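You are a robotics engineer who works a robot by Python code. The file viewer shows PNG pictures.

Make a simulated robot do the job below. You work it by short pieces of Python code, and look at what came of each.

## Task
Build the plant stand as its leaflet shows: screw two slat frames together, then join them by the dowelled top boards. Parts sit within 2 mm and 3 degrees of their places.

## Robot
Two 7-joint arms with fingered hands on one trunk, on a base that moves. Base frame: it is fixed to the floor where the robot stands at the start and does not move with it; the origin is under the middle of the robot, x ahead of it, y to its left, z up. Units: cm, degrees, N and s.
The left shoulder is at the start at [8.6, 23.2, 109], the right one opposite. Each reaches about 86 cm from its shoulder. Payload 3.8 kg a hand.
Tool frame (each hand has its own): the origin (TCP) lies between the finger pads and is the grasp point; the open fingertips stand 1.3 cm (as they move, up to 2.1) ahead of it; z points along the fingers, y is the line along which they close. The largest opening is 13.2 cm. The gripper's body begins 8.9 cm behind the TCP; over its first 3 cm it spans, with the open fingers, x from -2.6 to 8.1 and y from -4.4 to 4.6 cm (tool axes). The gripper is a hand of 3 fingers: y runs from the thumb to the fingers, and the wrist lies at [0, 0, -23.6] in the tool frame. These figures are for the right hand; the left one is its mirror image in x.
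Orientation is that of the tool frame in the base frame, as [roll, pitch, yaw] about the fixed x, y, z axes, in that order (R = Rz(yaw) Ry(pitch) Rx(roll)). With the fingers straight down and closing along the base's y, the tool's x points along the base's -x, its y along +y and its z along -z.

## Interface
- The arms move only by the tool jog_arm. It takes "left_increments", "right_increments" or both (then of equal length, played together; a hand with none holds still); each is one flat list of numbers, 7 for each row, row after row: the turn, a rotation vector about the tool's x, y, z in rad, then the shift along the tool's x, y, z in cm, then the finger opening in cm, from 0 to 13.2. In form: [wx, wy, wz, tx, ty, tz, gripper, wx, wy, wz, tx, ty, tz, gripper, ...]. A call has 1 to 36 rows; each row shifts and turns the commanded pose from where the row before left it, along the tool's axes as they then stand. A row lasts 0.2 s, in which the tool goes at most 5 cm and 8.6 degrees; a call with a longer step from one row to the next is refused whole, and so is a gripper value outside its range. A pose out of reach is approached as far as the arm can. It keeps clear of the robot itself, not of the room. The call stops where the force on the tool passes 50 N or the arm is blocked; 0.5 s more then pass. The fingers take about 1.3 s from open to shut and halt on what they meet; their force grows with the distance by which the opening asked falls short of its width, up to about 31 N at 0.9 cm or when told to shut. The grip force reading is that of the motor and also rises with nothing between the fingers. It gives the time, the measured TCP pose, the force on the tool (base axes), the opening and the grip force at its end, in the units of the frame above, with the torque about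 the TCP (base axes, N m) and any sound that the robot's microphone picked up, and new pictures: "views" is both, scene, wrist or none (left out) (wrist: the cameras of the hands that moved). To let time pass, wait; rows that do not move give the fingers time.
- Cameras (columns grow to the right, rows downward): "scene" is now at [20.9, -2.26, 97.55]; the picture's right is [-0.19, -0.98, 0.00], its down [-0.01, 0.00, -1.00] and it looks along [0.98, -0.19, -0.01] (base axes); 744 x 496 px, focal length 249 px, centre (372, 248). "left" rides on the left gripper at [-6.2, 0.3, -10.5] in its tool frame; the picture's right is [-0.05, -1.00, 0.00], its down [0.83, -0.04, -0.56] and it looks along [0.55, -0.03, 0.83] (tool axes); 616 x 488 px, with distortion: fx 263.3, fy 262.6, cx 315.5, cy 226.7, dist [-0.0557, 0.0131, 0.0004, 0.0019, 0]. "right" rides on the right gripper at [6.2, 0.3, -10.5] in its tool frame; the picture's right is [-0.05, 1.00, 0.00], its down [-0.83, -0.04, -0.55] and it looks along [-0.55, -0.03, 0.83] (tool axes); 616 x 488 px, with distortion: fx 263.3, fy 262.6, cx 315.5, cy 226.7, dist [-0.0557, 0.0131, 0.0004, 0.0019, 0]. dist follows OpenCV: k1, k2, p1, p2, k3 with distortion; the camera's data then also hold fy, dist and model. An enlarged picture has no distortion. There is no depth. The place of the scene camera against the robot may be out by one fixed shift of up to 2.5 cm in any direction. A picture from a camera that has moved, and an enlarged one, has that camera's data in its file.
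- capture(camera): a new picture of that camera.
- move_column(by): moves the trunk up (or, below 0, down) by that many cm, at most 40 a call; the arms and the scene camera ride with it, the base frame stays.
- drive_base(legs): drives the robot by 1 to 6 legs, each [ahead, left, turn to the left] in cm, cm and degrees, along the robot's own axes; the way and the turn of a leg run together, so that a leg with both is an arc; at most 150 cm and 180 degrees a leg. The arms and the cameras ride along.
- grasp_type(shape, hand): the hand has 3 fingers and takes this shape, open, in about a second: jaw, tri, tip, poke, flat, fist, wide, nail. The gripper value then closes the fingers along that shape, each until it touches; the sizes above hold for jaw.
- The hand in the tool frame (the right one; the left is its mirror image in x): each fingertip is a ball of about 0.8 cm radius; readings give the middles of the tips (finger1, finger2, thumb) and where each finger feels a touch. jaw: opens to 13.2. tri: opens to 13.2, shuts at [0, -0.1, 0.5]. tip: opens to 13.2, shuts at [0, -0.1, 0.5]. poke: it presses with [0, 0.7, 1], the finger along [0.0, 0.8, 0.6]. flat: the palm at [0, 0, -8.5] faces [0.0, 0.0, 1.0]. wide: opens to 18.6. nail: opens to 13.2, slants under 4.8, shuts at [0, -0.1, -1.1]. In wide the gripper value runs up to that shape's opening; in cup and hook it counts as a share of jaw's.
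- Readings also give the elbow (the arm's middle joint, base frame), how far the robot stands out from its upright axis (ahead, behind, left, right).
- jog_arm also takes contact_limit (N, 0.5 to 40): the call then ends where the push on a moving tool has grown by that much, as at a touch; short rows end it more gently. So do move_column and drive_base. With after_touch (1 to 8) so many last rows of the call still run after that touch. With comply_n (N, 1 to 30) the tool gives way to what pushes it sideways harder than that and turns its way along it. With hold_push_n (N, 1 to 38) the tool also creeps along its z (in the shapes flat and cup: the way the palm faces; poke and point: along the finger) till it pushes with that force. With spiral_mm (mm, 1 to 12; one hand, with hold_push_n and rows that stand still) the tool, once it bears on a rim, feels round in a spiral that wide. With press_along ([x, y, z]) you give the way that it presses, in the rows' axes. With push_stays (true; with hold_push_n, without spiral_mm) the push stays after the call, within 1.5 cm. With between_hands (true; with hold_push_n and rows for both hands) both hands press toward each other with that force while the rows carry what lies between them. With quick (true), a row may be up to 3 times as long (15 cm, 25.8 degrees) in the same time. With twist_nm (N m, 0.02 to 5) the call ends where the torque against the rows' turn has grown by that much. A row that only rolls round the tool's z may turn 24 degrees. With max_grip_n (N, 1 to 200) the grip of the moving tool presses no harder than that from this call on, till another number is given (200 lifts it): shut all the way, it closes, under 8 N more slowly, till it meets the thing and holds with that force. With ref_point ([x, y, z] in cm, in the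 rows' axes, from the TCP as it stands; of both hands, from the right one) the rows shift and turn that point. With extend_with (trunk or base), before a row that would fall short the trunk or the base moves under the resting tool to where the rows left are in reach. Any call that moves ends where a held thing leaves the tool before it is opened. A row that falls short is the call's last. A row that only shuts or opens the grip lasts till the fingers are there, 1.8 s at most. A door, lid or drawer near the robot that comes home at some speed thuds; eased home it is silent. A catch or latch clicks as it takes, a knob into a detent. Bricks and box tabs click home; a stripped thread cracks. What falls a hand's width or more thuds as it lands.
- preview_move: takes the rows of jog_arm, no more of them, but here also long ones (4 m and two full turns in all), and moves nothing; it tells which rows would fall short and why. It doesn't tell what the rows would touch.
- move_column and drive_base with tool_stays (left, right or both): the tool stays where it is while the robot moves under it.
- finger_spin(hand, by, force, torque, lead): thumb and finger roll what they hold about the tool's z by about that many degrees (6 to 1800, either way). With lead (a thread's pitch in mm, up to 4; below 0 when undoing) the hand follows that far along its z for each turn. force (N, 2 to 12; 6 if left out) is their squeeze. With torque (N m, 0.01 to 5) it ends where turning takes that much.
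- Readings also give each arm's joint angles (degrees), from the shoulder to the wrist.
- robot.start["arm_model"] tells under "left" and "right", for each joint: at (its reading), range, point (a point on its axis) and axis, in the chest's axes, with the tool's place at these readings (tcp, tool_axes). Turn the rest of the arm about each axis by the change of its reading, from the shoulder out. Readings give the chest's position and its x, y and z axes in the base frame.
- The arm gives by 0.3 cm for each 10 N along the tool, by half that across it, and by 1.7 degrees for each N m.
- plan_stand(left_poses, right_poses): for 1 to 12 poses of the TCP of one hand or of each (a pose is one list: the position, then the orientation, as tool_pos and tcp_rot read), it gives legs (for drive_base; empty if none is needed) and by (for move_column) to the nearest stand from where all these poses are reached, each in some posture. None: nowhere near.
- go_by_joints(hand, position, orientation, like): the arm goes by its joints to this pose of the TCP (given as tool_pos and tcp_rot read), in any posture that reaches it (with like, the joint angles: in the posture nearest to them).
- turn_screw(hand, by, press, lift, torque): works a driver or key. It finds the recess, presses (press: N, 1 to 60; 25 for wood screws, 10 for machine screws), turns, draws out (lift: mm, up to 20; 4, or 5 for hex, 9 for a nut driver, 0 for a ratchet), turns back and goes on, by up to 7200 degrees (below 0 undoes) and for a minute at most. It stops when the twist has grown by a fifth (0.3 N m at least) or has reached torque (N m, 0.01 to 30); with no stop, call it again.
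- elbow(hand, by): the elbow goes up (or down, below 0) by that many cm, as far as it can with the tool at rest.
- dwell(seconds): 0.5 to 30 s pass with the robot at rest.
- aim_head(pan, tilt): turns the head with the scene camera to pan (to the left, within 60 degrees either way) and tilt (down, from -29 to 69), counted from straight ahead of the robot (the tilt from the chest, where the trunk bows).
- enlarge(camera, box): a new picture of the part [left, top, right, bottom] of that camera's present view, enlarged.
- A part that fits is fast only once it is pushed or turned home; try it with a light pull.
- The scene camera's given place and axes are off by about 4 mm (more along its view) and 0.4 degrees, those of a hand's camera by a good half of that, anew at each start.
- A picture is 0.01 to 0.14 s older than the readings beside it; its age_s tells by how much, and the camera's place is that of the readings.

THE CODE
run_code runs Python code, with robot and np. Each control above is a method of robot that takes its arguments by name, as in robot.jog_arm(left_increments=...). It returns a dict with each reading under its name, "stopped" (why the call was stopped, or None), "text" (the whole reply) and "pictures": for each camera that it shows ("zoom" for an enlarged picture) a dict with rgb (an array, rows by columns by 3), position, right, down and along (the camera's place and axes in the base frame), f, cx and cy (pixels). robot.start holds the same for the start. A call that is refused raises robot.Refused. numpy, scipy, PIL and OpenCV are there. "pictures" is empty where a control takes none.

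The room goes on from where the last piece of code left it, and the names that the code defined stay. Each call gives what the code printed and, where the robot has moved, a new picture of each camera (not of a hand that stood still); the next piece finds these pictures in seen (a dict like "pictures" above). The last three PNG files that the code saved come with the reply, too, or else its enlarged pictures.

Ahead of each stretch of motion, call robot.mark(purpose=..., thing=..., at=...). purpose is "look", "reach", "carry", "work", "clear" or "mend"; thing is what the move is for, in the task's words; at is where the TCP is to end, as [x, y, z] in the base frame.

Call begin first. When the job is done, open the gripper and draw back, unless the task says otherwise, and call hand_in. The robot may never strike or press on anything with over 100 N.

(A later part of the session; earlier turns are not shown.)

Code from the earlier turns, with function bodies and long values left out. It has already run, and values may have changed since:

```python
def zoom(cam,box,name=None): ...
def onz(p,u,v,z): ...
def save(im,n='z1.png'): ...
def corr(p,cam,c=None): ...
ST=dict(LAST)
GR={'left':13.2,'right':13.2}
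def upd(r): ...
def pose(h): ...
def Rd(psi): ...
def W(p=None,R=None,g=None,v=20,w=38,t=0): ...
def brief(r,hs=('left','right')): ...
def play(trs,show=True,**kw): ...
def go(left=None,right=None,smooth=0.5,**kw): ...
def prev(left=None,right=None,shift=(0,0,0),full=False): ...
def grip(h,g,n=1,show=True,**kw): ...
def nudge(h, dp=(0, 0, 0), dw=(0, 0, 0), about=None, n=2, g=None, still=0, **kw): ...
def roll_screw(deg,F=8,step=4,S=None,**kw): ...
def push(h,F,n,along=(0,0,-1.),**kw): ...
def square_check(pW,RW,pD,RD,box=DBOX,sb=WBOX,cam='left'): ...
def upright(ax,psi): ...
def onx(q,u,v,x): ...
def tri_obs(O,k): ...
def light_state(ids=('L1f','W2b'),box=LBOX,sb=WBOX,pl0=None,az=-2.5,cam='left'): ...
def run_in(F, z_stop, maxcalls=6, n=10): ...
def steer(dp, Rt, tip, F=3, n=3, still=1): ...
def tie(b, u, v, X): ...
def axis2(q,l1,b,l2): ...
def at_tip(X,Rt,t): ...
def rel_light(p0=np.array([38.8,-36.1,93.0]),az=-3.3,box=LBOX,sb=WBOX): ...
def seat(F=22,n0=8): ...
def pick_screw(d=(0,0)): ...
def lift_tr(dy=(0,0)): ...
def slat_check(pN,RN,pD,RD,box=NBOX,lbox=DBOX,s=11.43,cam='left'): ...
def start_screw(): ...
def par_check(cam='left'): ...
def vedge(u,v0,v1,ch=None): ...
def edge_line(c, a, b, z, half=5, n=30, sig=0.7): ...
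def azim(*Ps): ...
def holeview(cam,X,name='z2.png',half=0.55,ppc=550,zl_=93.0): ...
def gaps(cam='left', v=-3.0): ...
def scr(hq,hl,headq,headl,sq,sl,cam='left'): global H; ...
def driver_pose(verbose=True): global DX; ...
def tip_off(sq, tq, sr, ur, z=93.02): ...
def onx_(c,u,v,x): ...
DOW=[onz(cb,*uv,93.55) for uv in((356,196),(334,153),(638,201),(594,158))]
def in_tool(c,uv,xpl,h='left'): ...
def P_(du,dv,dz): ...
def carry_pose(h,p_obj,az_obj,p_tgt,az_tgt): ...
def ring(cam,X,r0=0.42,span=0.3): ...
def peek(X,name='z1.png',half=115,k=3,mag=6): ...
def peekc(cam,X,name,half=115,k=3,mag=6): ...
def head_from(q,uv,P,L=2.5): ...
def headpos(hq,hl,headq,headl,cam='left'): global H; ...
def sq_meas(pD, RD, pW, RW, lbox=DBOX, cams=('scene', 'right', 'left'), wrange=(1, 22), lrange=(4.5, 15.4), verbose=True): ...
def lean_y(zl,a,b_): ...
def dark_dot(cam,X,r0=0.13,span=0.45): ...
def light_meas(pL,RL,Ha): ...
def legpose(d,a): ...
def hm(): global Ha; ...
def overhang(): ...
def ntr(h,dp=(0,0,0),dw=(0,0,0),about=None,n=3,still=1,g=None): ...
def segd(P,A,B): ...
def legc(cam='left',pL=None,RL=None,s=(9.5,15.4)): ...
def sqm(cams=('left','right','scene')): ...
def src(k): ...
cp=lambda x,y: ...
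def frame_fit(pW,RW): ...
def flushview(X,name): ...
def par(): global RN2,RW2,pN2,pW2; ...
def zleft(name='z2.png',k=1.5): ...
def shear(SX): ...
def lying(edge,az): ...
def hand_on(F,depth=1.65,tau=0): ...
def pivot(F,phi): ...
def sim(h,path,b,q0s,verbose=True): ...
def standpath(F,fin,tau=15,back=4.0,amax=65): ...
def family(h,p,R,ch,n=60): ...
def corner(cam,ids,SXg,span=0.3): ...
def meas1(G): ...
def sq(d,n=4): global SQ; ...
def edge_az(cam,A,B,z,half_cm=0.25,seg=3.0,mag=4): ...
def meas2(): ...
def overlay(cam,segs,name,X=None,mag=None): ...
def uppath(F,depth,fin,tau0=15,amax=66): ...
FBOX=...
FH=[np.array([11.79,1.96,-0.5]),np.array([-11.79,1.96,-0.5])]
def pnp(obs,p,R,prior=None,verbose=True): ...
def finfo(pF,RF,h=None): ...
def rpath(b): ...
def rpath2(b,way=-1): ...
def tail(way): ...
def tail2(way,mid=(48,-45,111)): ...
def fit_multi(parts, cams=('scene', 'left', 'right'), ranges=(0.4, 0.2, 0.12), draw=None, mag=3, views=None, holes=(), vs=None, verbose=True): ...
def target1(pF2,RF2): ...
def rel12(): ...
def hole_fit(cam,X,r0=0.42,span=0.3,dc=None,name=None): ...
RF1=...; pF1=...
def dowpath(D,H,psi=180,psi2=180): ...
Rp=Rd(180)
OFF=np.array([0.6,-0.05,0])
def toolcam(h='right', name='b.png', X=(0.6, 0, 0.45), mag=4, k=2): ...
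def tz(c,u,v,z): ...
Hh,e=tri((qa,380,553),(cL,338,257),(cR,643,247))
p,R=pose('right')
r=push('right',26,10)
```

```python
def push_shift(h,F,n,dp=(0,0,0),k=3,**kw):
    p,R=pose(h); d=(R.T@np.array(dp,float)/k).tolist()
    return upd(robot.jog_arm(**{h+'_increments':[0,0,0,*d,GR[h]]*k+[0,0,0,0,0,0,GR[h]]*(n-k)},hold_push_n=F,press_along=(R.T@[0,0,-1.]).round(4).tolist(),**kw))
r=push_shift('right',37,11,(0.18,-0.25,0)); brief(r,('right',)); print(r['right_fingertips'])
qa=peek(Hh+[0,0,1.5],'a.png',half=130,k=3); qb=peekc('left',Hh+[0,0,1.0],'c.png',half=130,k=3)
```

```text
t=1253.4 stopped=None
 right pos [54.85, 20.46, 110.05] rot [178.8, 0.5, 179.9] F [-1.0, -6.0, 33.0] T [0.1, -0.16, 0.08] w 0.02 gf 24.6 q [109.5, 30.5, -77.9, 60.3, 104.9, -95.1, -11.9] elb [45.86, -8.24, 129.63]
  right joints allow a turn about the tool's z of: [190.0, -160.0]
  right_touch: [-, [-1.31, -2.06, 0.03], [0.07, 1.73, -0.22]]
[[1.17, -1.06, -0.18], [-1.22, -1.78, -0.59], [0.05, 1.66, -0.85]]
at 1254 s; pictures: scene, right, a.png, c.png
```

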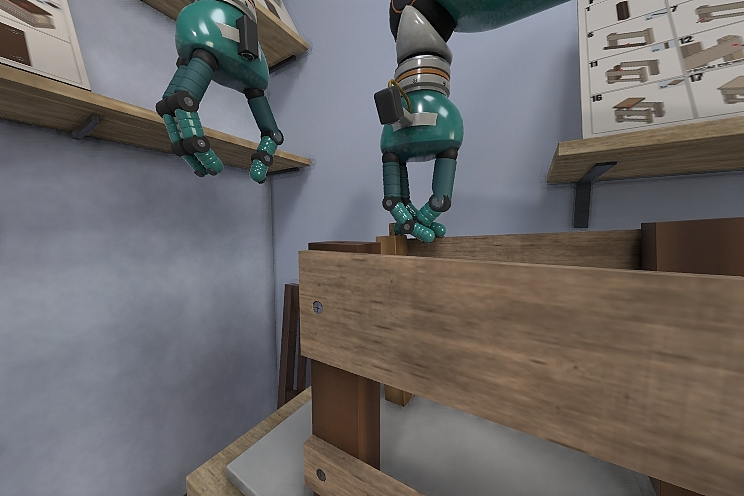

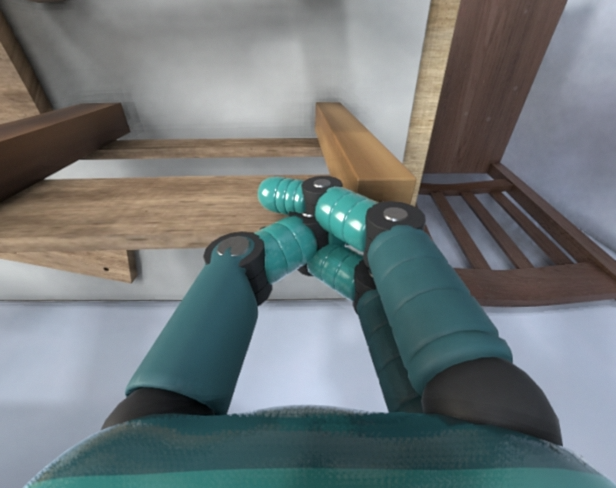

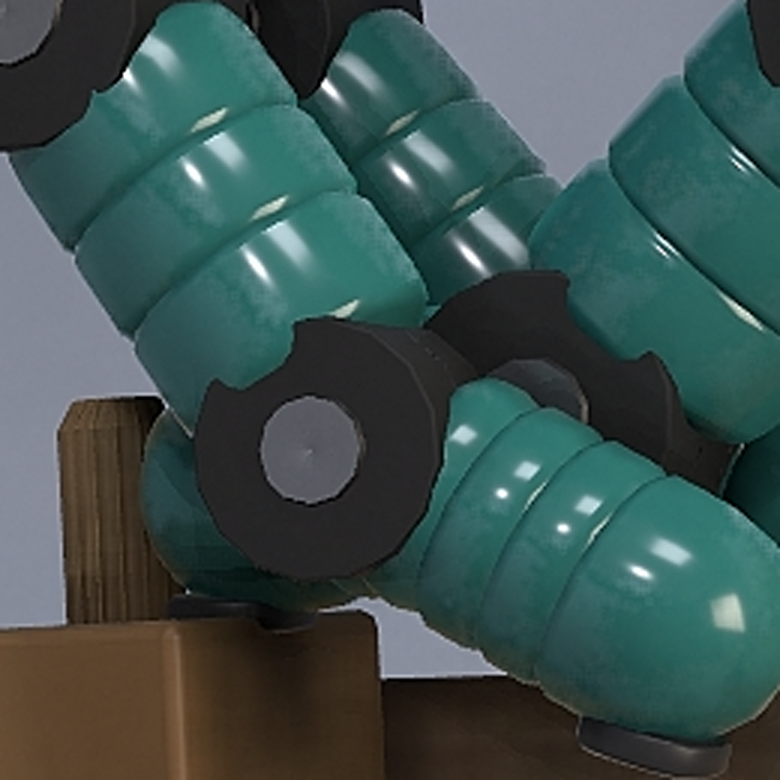

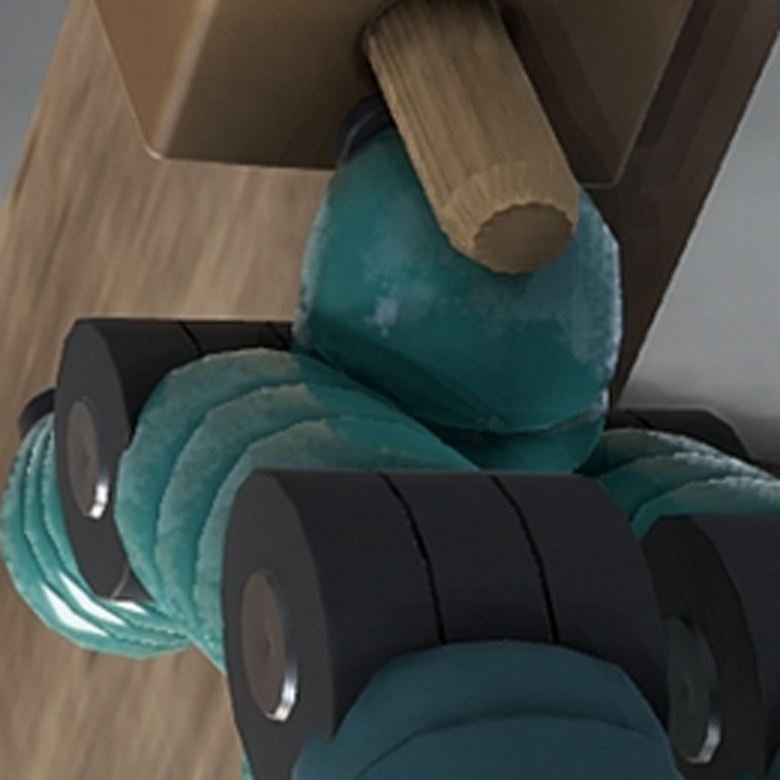

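```python
robot.mark(purpose='mend',thing='second slat frame',at=[54.8,19.3,111.8])
r=nudge('right',(0,-1.1,1.7),n=10,still=2); print(r['right_fingertips'])
qa=peek(Hh+[0,0,1.5],'a.png',half=200,k=2); qb=peekc('left',Hh+[0,0,1.0],'c.png',half=200,k=2)
```

```text
t=1257.4 stopped=None
 right pos [54.76, 19.53, 110.2] rot [179.9, -0.1, 179.9] F [0.3, -0.4, 3.3] T [-0.03, -0.03, 0.0] w 0.02 gf 31.6 q [109.2, 31.9, -77.3, 62.0, 104.9, -96.5, -11.5] elb [46.21, -8.31, 129.53]
  right joints allow a turn about the tool's z of: [190.0, -160.0]
  right err [-0.09  0.17 -1.55] 1.25 deg
[[1.18, -1.01, -0.02], [-1.23, -1.27, -0.34], [-0.06, 1.14, -0.41]]
at 1258 s; pictures: scene, right, left, a.png, c.png
```

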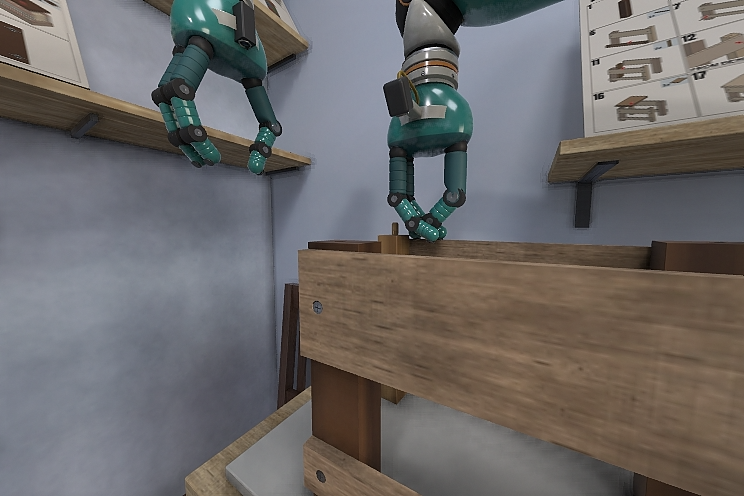

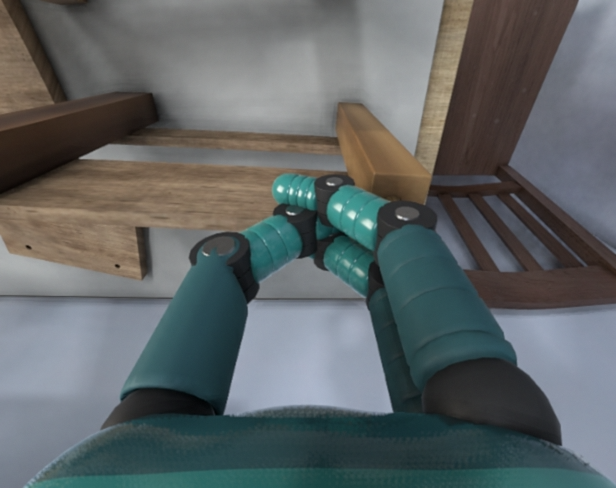

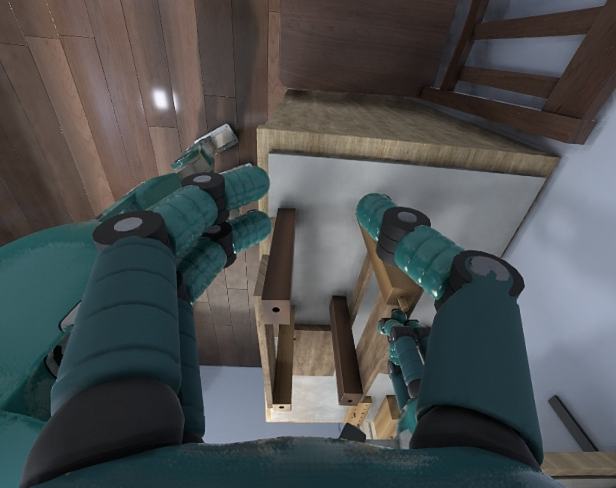

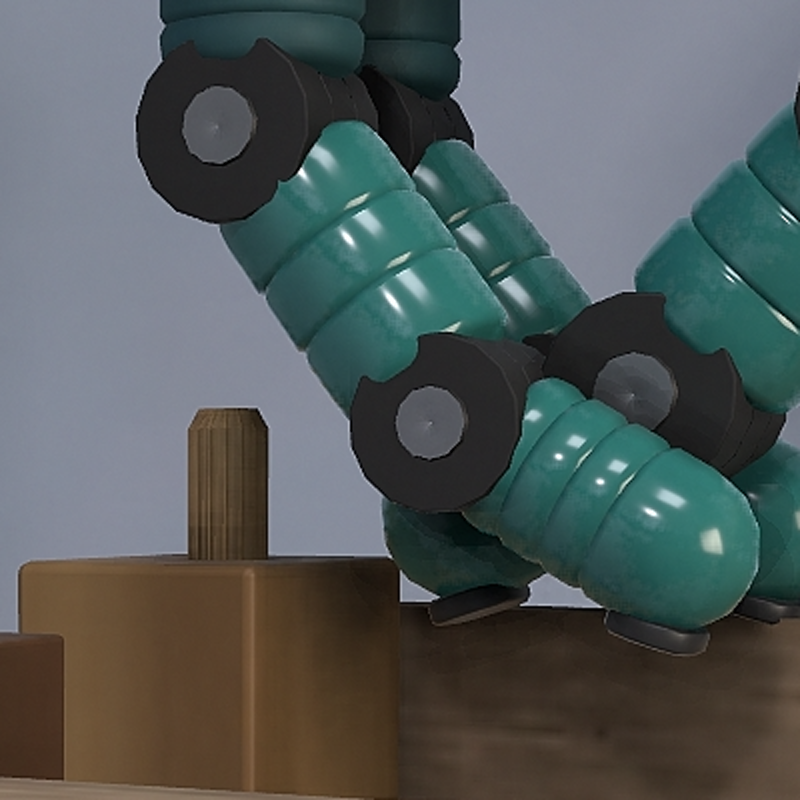

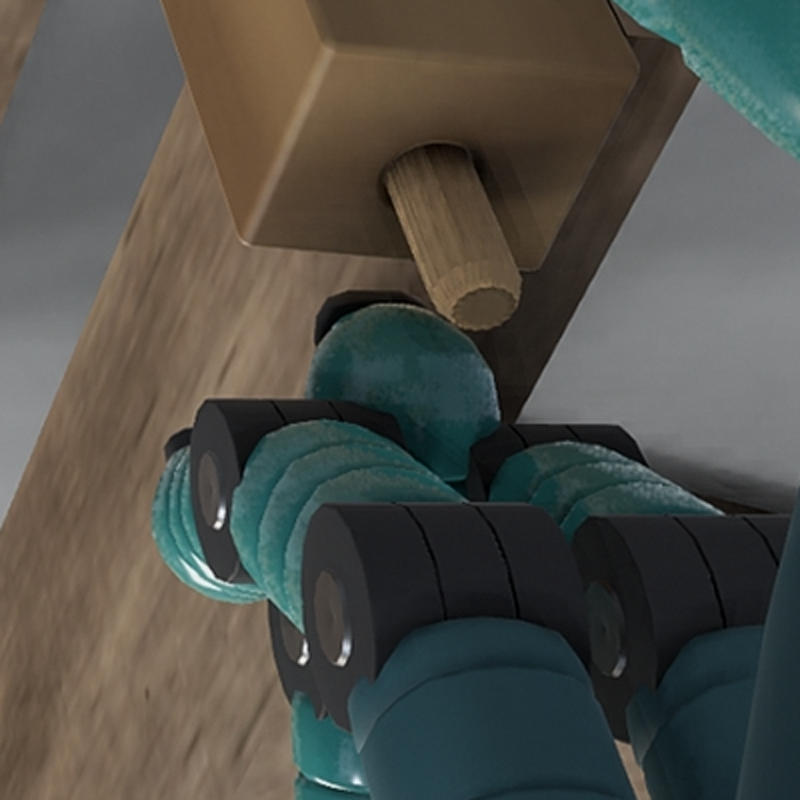

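```python
p,R=pose('right')
robot.mark(purpose='clear',thing='dowel',at=[52,12,116.5])
r=go(right=[W(p+[0,-0.2,4.5],Rp,0,v=6),W([52,10,116.5],Rp,2.0,v=12)],smooth=0.4)
save(robot.capture(camera='left')['pictures']['left']['rgb'],'a.png')
zl=zoom('left',[240,190,450,356],'b.png'); zr=zoom('right',[0,0,616,488],'c.png')
```

```text
t=1261.2 stopped=None
 right pos [51.91, 9.98, 116.12] rot [179.9, -0.2, 179.9] F [0.5, 0.0, 1.2] T [0.03, 0.02, -0.02] w 0.42 gf 0.1 q [111.2, 50.4, -73.1, 84.8, 110.9, -101.1, -4.2] elb [47.1, -19.09, 132.95]
  right joints allow a turn about the tool's z of: [210.0, -170.0]
  right err [-0.09 -0.02 -0.38] 0.25 deg
at 1262 s; pictures: scene, right, a.png, b.png, c.png
```

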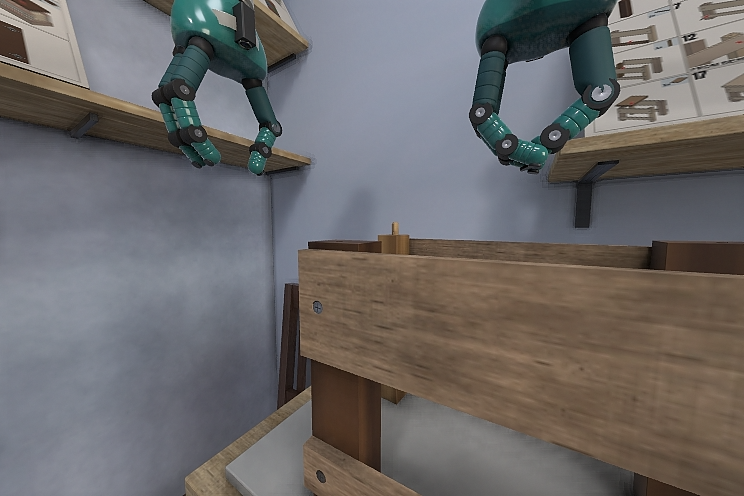

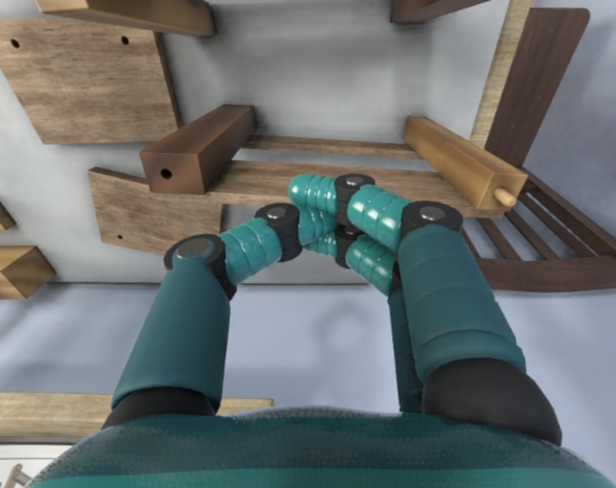

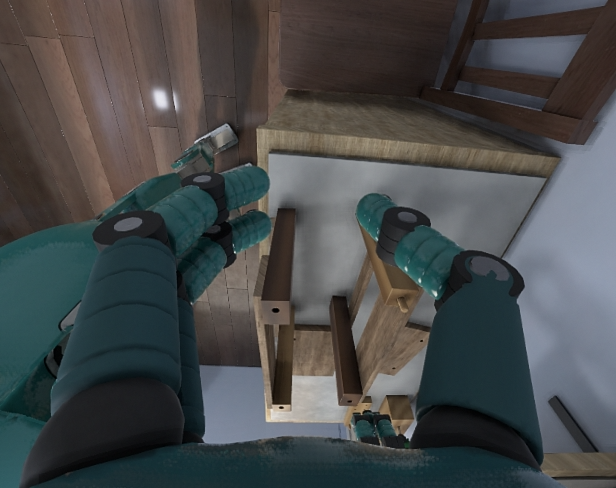

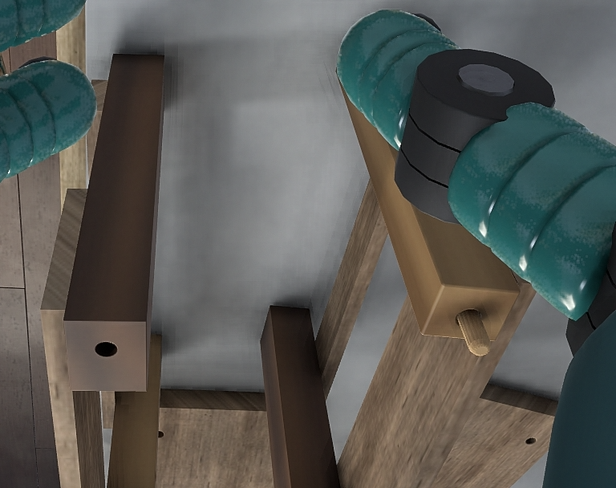

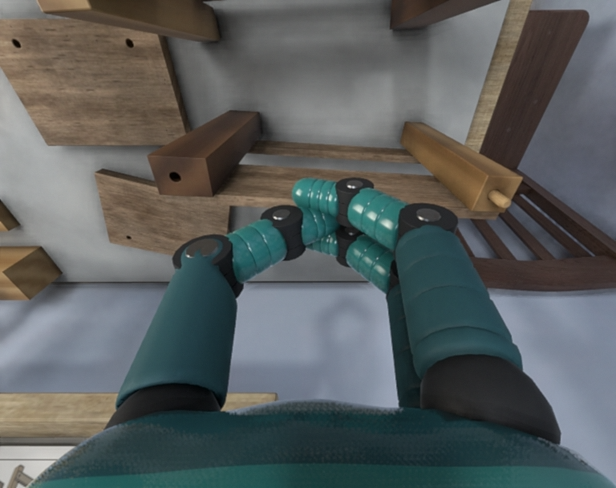

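```python
print(ST['right_fingertips'])
r=grip('right',2.0,n=3)
cl=corr(zl,'left'); cr=corr(zr,'right')
ha=onz(cr,175,177,110); hb=onz(cl,470,320,110); hn=onz(cl,106,349,110); print(ha,hb,hn,np.linalg.norm(ha-hb))
az=np.degrees(np.arctan2(*(ha-hb)[[1,0]])); RF=Rd(az); pF=(ha+hb)/2-RF@[0,1.96,-0.5]
(pF1,RF1),(pF2,RF2)=fit_multi([[FBOX,pF1,RF1,(.4,.4,.1,.2,.2,1)],[FBOX,pF,RF,(.4,.4,.1,.2,.2,1)]],ranges=(0.45,0.25,0.12)); rel12(); finfo(pF1,RF1); finfo(pF2,RF2)
save(robot.capture(camera='right')['pictures']['right']['rgb'],'a.png')
```

```text
[[1.23, -0.24, -0.27], [-1.16, -0.22, -0.23], [-0.04, 0.48, -0.53]]
t=1264.7 stopped=None
 right pos [51.92, 10.01, 116.1] rot [-180.0, -0.2, 179.9] F [0.0, -0.7, -0.5] T [-0.03, -0.01, -0.02] w 0.39 gf 0.0 q [111.2, 50.3, -73.1, 84.7, 110.9, -101.1, -4.3] elb [47.1, -19.09, 132.95]
  right joints allow a turn about the tool's z of: [210.0, -170.0]
  tips [[1.23, -0.24, -0.27], [-1.16, -0.22, -0.23], [0.0, 0.42, -0.65]]
[ 52.039  -0.133 110.   ] [ 54.719  23.028 110.   ] [ 41.251  21.314 110.   ] 23.314762346305937
{('scene', 0): (210, 0.011), ('scene', 1): (151, 0.028), ('left', 0): (374, 0.018), ('left', 1): (358, 0.022), ('right', 0): (155, 0.016), ('right', 1): (489, 0.021)} view corr [[0.03, 0.03, 0.03, 0.03, -0.01, 0.02], [0.03, -0.11, -0.03, -0.1, -0.12, -0.06], [-0.1, -0.08, -0.09, 0.06, 0.09, 0.05]]
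F1 [ 39.262   9.651 109.517] [-179.889    0.011   89.868] F2 [ 55.188  11.332 109.505] [179.905  -0.204 -96.685]
 hole err [array([-0.43, -3.31,  0.01]), array([ 2.26, -3.47,  0.01])]  foot err [array([-0.47, -3.32,  0.01]), array([ 2.22, -3.48,  0.01])]
feet [array([39.72, 22.99, 90.11]), array([42.72, 22.98, 90.11]), array([39.65, -3.69, 90.12]), array([42.65, -3.7 , 90.11])]
holes [array([ 41.25,  21.44, 110.01]), array([ 41.2 ,  -2.14, 110.02])]
feet [array([53.14, -1.93, 90.15]), array([50.16, -1.58, 90.16]), array([56.24, 24.57, 90.06]), array([53.26, 24.92, 90.06])]
holes [array([ 51.87,  -0.15, 110.05]), array([ 54.61,  23.27, 109.97])]
at 1269 s; pictures: scene, a.png
```

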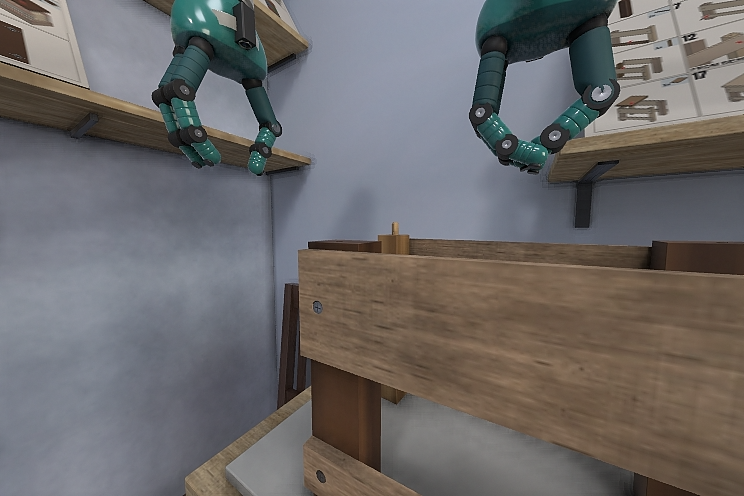

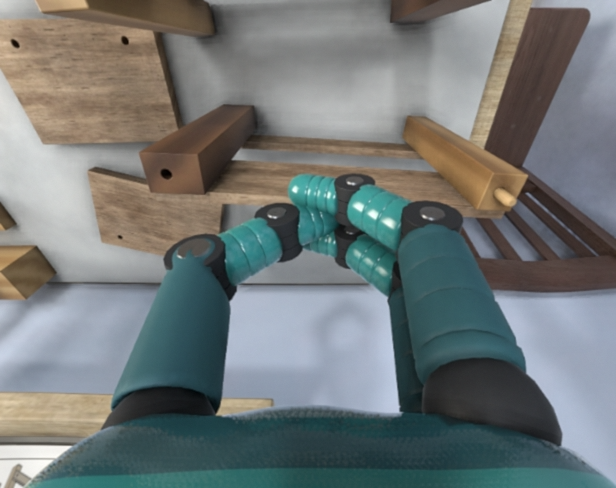

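```python
D=DOW[0]+[0.03,-0.13,0]
robot.mark(purpose='reach',thing='dowel',at=(D-Rp@OFF).round(1).tolist())
r=go(right=[W([50.5,-10,116],Rp,8.0),W([50.5,-30,113],Rp,8.0),W([55,-45,104],Rp,2.0),W([61.2,-50.5,98.5],Rp,2.0),W(D-Rp@OFF+[0,0,2.3],Rp,2.0,v=8)],smooth=0.6); print(r['right_fingertips'])
c=toolcam(X=(0.6,0,1.5))
```

```text
t=1274.0 stopped=None
 right pos [62.95, -51.15, 95.88] rot [-179.8, 0.2, 179.9] F [-0.4, 0.3, -0.1] T [0.03, -0.01, -0.02] w 1.95 gf 0.0 q [75.3, 106.2, -95.8, 67.6, 117.1, -72.0, -93.2] elb [34.3, -46.7, 127.11]
  right joints allow a turn about the tool's z of: [260.0, -70.0]
  right err [ 0.521 -0.111  0.03 ] 0.30 deg
[[1.23, 1.73, 0.56], [-1.22, 1.85, 0.49], [0.05, -1.85, 0.38]]
at 1274 s; pictures: scene, right, b.png
```

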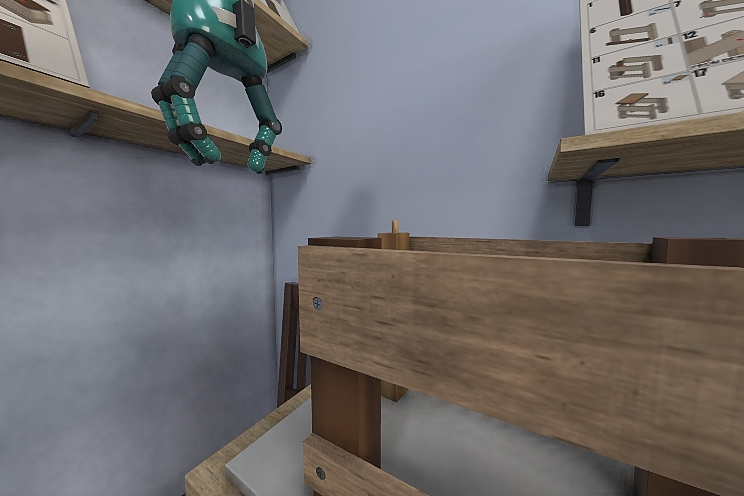

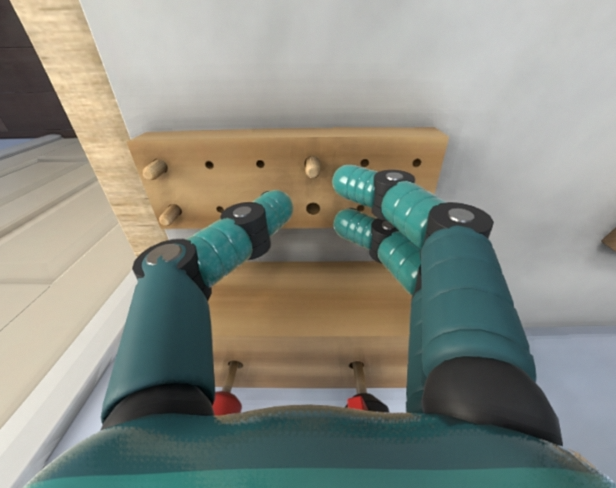

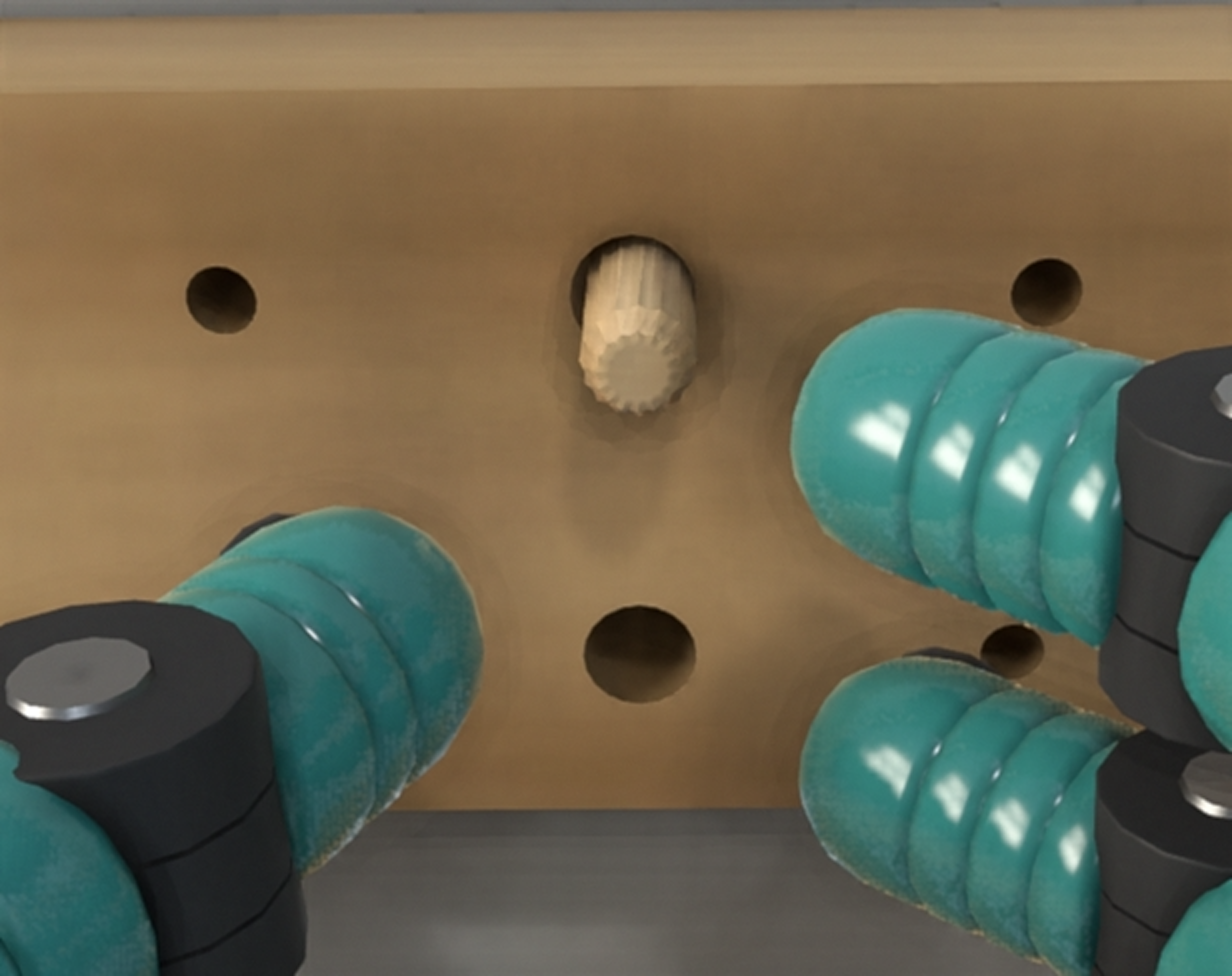

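```python
p,R=pose('right'); Xt=tz(c,637,372,p[2]-93.55); print(Xt); Dw=p+R@Xt; print(Dw)
OFF=np.array([0.58,-0.06,0]); tg=Dw-Rp@OFF; tg[2]=93.58
r=go(right=[W(tg+[0,0,1.2],Rp,1.3,v=4),W(tg,Rp,1.3,v=3)],smooth=0.3)
c=toolcam()
```

```text
[ 0.921 -0.018  2.33 ]
[ 62.037 -51.174  93.547]
t=1275.2 stopped=None
 right pos [62.63, -50.82, 93.7] rot [179.7, 0.1, -179.5] F [-0.1, 0.8, 0.0] T [0.0, 0.02, -0.01] w 1.36 gf 0.0 q [72.7, 105.2, -96.9, 67.9, 119.2, -68.6, -94.3] elb [34.63, -46.69, 126.45]
  right joints allow a turn about the tool's z of: [260.0, -70.0]
  right err [0.013 0.294 0.12 ] 0.59 deg
at 1275 s; pictures: scene, right, b.png
```

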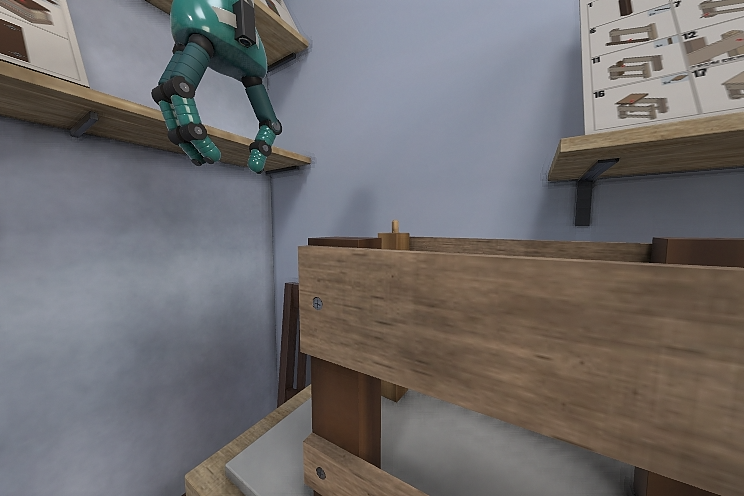

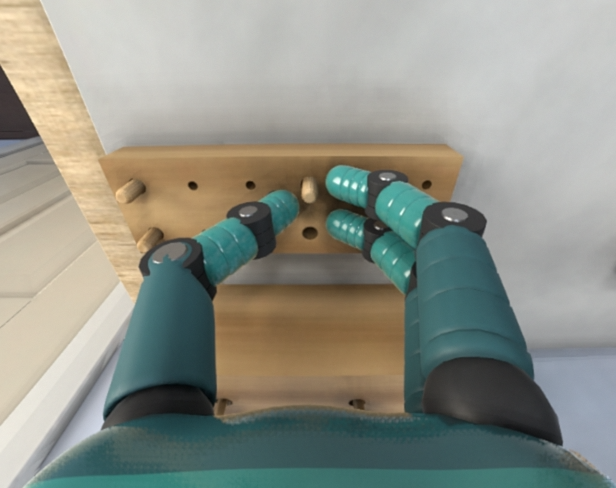

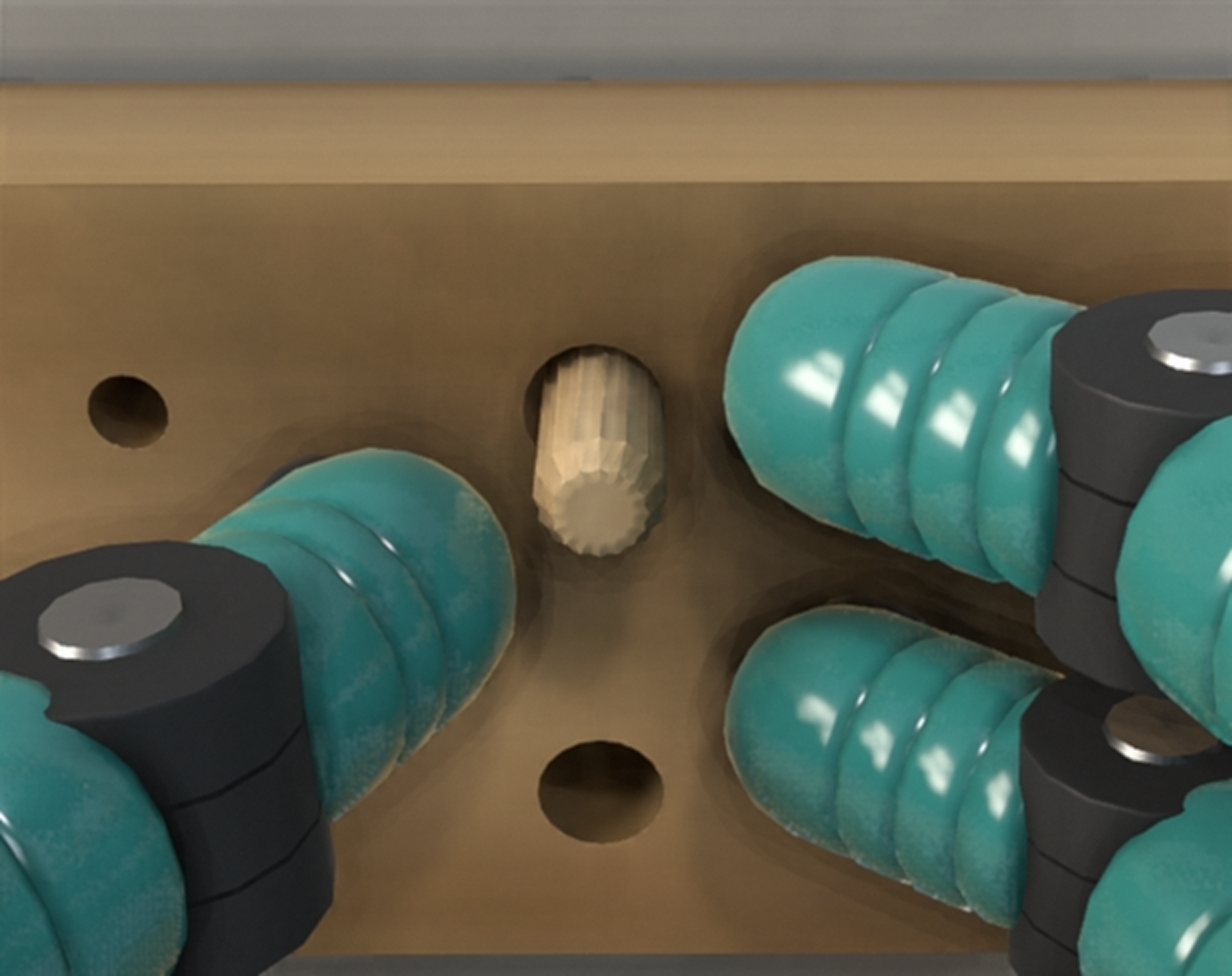

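```python
t=ntr('right',(0,-0.06,-0.1),n=1,still=0,g=1.3); t+=[(t[-1][0],t[-1][1],0.35)]*4
r=play({'right':t},max_grip_n=2); print(r['right_fingertips'])
c=toolcam(name='a.png')
if r['right_grasp_force']>0.8 and 'right_touch' in r['text']:
    robot.mark(purpose='carry',thing='dowel',at=[41.25,22.0,113])
    r=nudge('right',(0,0,2.1),n=5,still=1); print(r['right_fingertips']); c=toolcam()
```

```text
t=1276.6 stopped=None
 right pos [62.56, -51.05, 93.66] rot [179.7, 0.1, -179.5] F [0.6, 0.5, 0.0] T [-0.01, -0.01, -0.01] w 0.58 gf 1.9 q [72.5, 105.2, -96.9, 67.8, 119.3, -68.6, -94.5] elb [34.75, -46.83, 126.96]
  right joints allow a turn about the tool's z of: [260.0, -70.0]
  right_touch: [[0.82, 0.3, 0.65], -, [0.48, -0.28, 0.57]]
  right err [-0.07 -0.17  0.06] 0.00 deg
[[1.15, 1.02, 0.45], [-1.18, 1.04, 0.35], [0.02, -1.18, 0.41]]
t=1277.9 stopped=None
 right pos [62.46, -51.04, 95.73] rot [179.7, 0.1, -179.5] F [-1.2, 0.2, 1.1] T [0.01, 0.01, 0.0] w 0.59 gf 1.8 q [74.1, 106.6, -95.1, 68.2, 117.7, -71.7, -93.8] elb [33.94, -47.08, 127.26]
  right joints allow a turn about the tool's z of: [260.0, -70.0]
  right_touch: [[0.73, 0.34, 0.6], -, [0.43, -0.33, 0.55]]
  right err [-0.1   0.01 -0.03] 0.00 deg
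[[1.15, 1.02, 0.45], [-1.18, 1.04, 0.35], [-0.02, -0.98, 0.4]]
at 1278 s; pictures: scene, right, a.png, b.png
```

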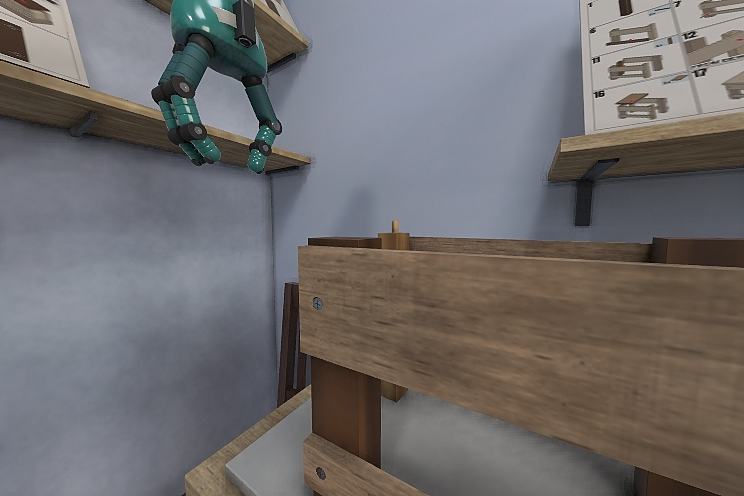

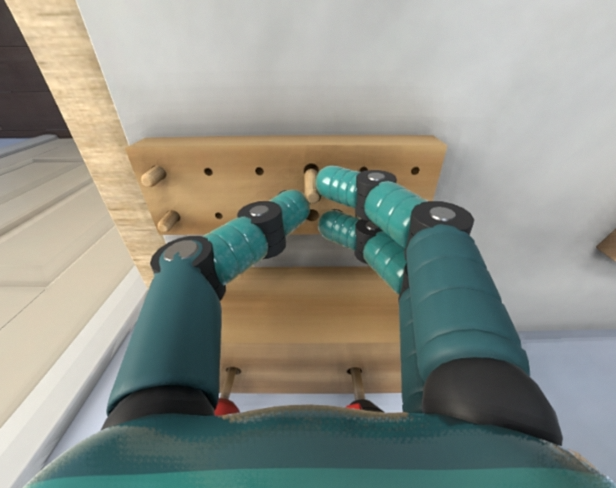

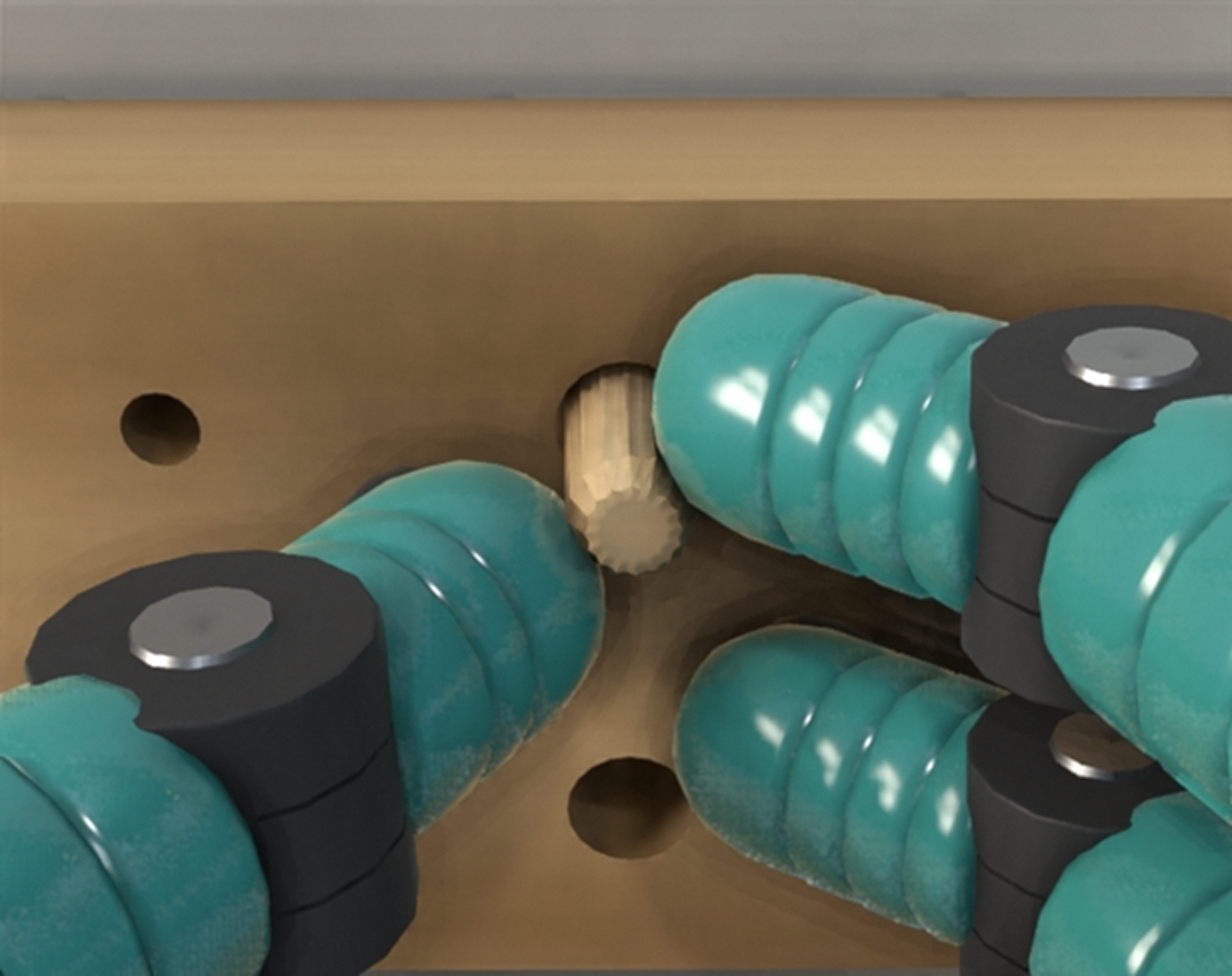

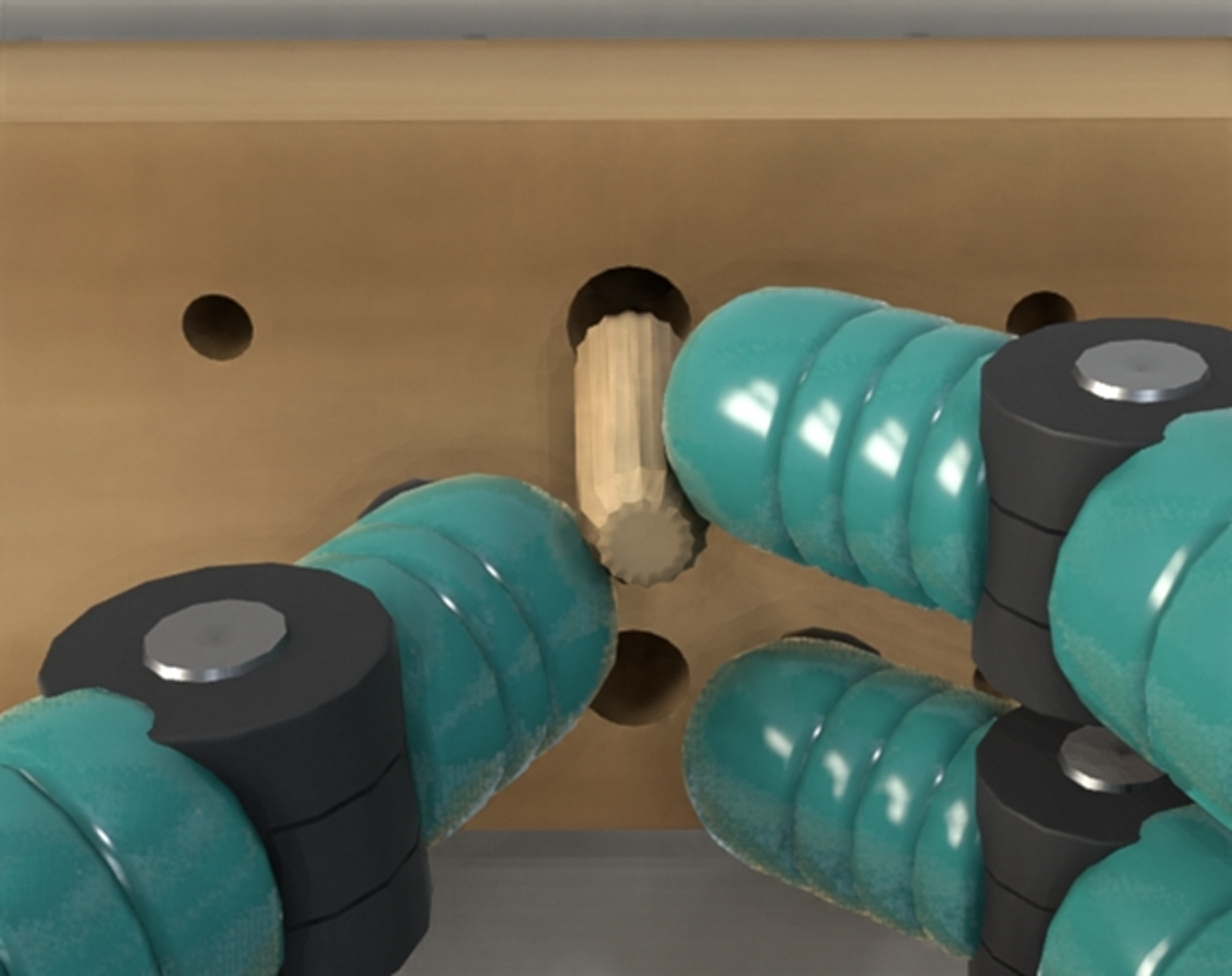

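```python
H=pF1+RF1@FH[0]; Ri=Rd(270); DT=np.array([0.56,-0.05,3.15]); tg=H+[0,0,1.0]-Ri@DT; print(H,tg)
wr=[W([61.8,-51,99],Rp,v=10),W([55,-46,105],Rd(195),v=18),W([49,-30,113.5],Rd(220),v=20),W([46,-10,116.5],Rd(245),v=20),W([41.8,17,116],Ri,v=20),W(tg,Ri,v=7)]
r=prev(right=wr+[W(H+[0,0,-7.1],Ri)])
if 'every row' in r['text']:
    r=go(right=wr,smooth=0.7)
    qa=peek(H+[0,0,1.8],'a.png',half=240,k=2,mag=4); qb=peekc('left',H+[0,0,1.5],'c.png',half=200,k=2); qc=peekc('right',H+[0,0,1.5],'b.png',half=160,k=3,mag=4)
```

```text
[ 41.251  21.437 110.011] [ 41.201  21.997 114.161]
every row is in reach
right fingertips at the last pose, as now bent (base frame): [[40.7, 20.4, 102.1], [40.7, 22.8, 102.2], [42.7, 21.6, 102.2]]
t=1284.7 stopped=None
 right pos [41.84, 22.18, 113.84] rot [-179.8, -0.2, -90.5] F [-0.3, -0.1, -1.0] T [-0.03, -0.02, -0.02] w 0.53 gf 2.1 q [115.3, 29.7, -72.8, 78.8, 110.3, -97.4, -79.2] elb [44.27, -7.3, 132.67]
  right joints allow a turn about the tool's z of: [280.0, -90.0]
  right_touch: [[0.75, 0.31, 0.63], -, [0.41, -0.27, 0.4]]
  right err [ 0.639  0.183 -0.321] 0.57 deg
at 1285 s; pictures: scene, right, a.png, c.png, b.png
```

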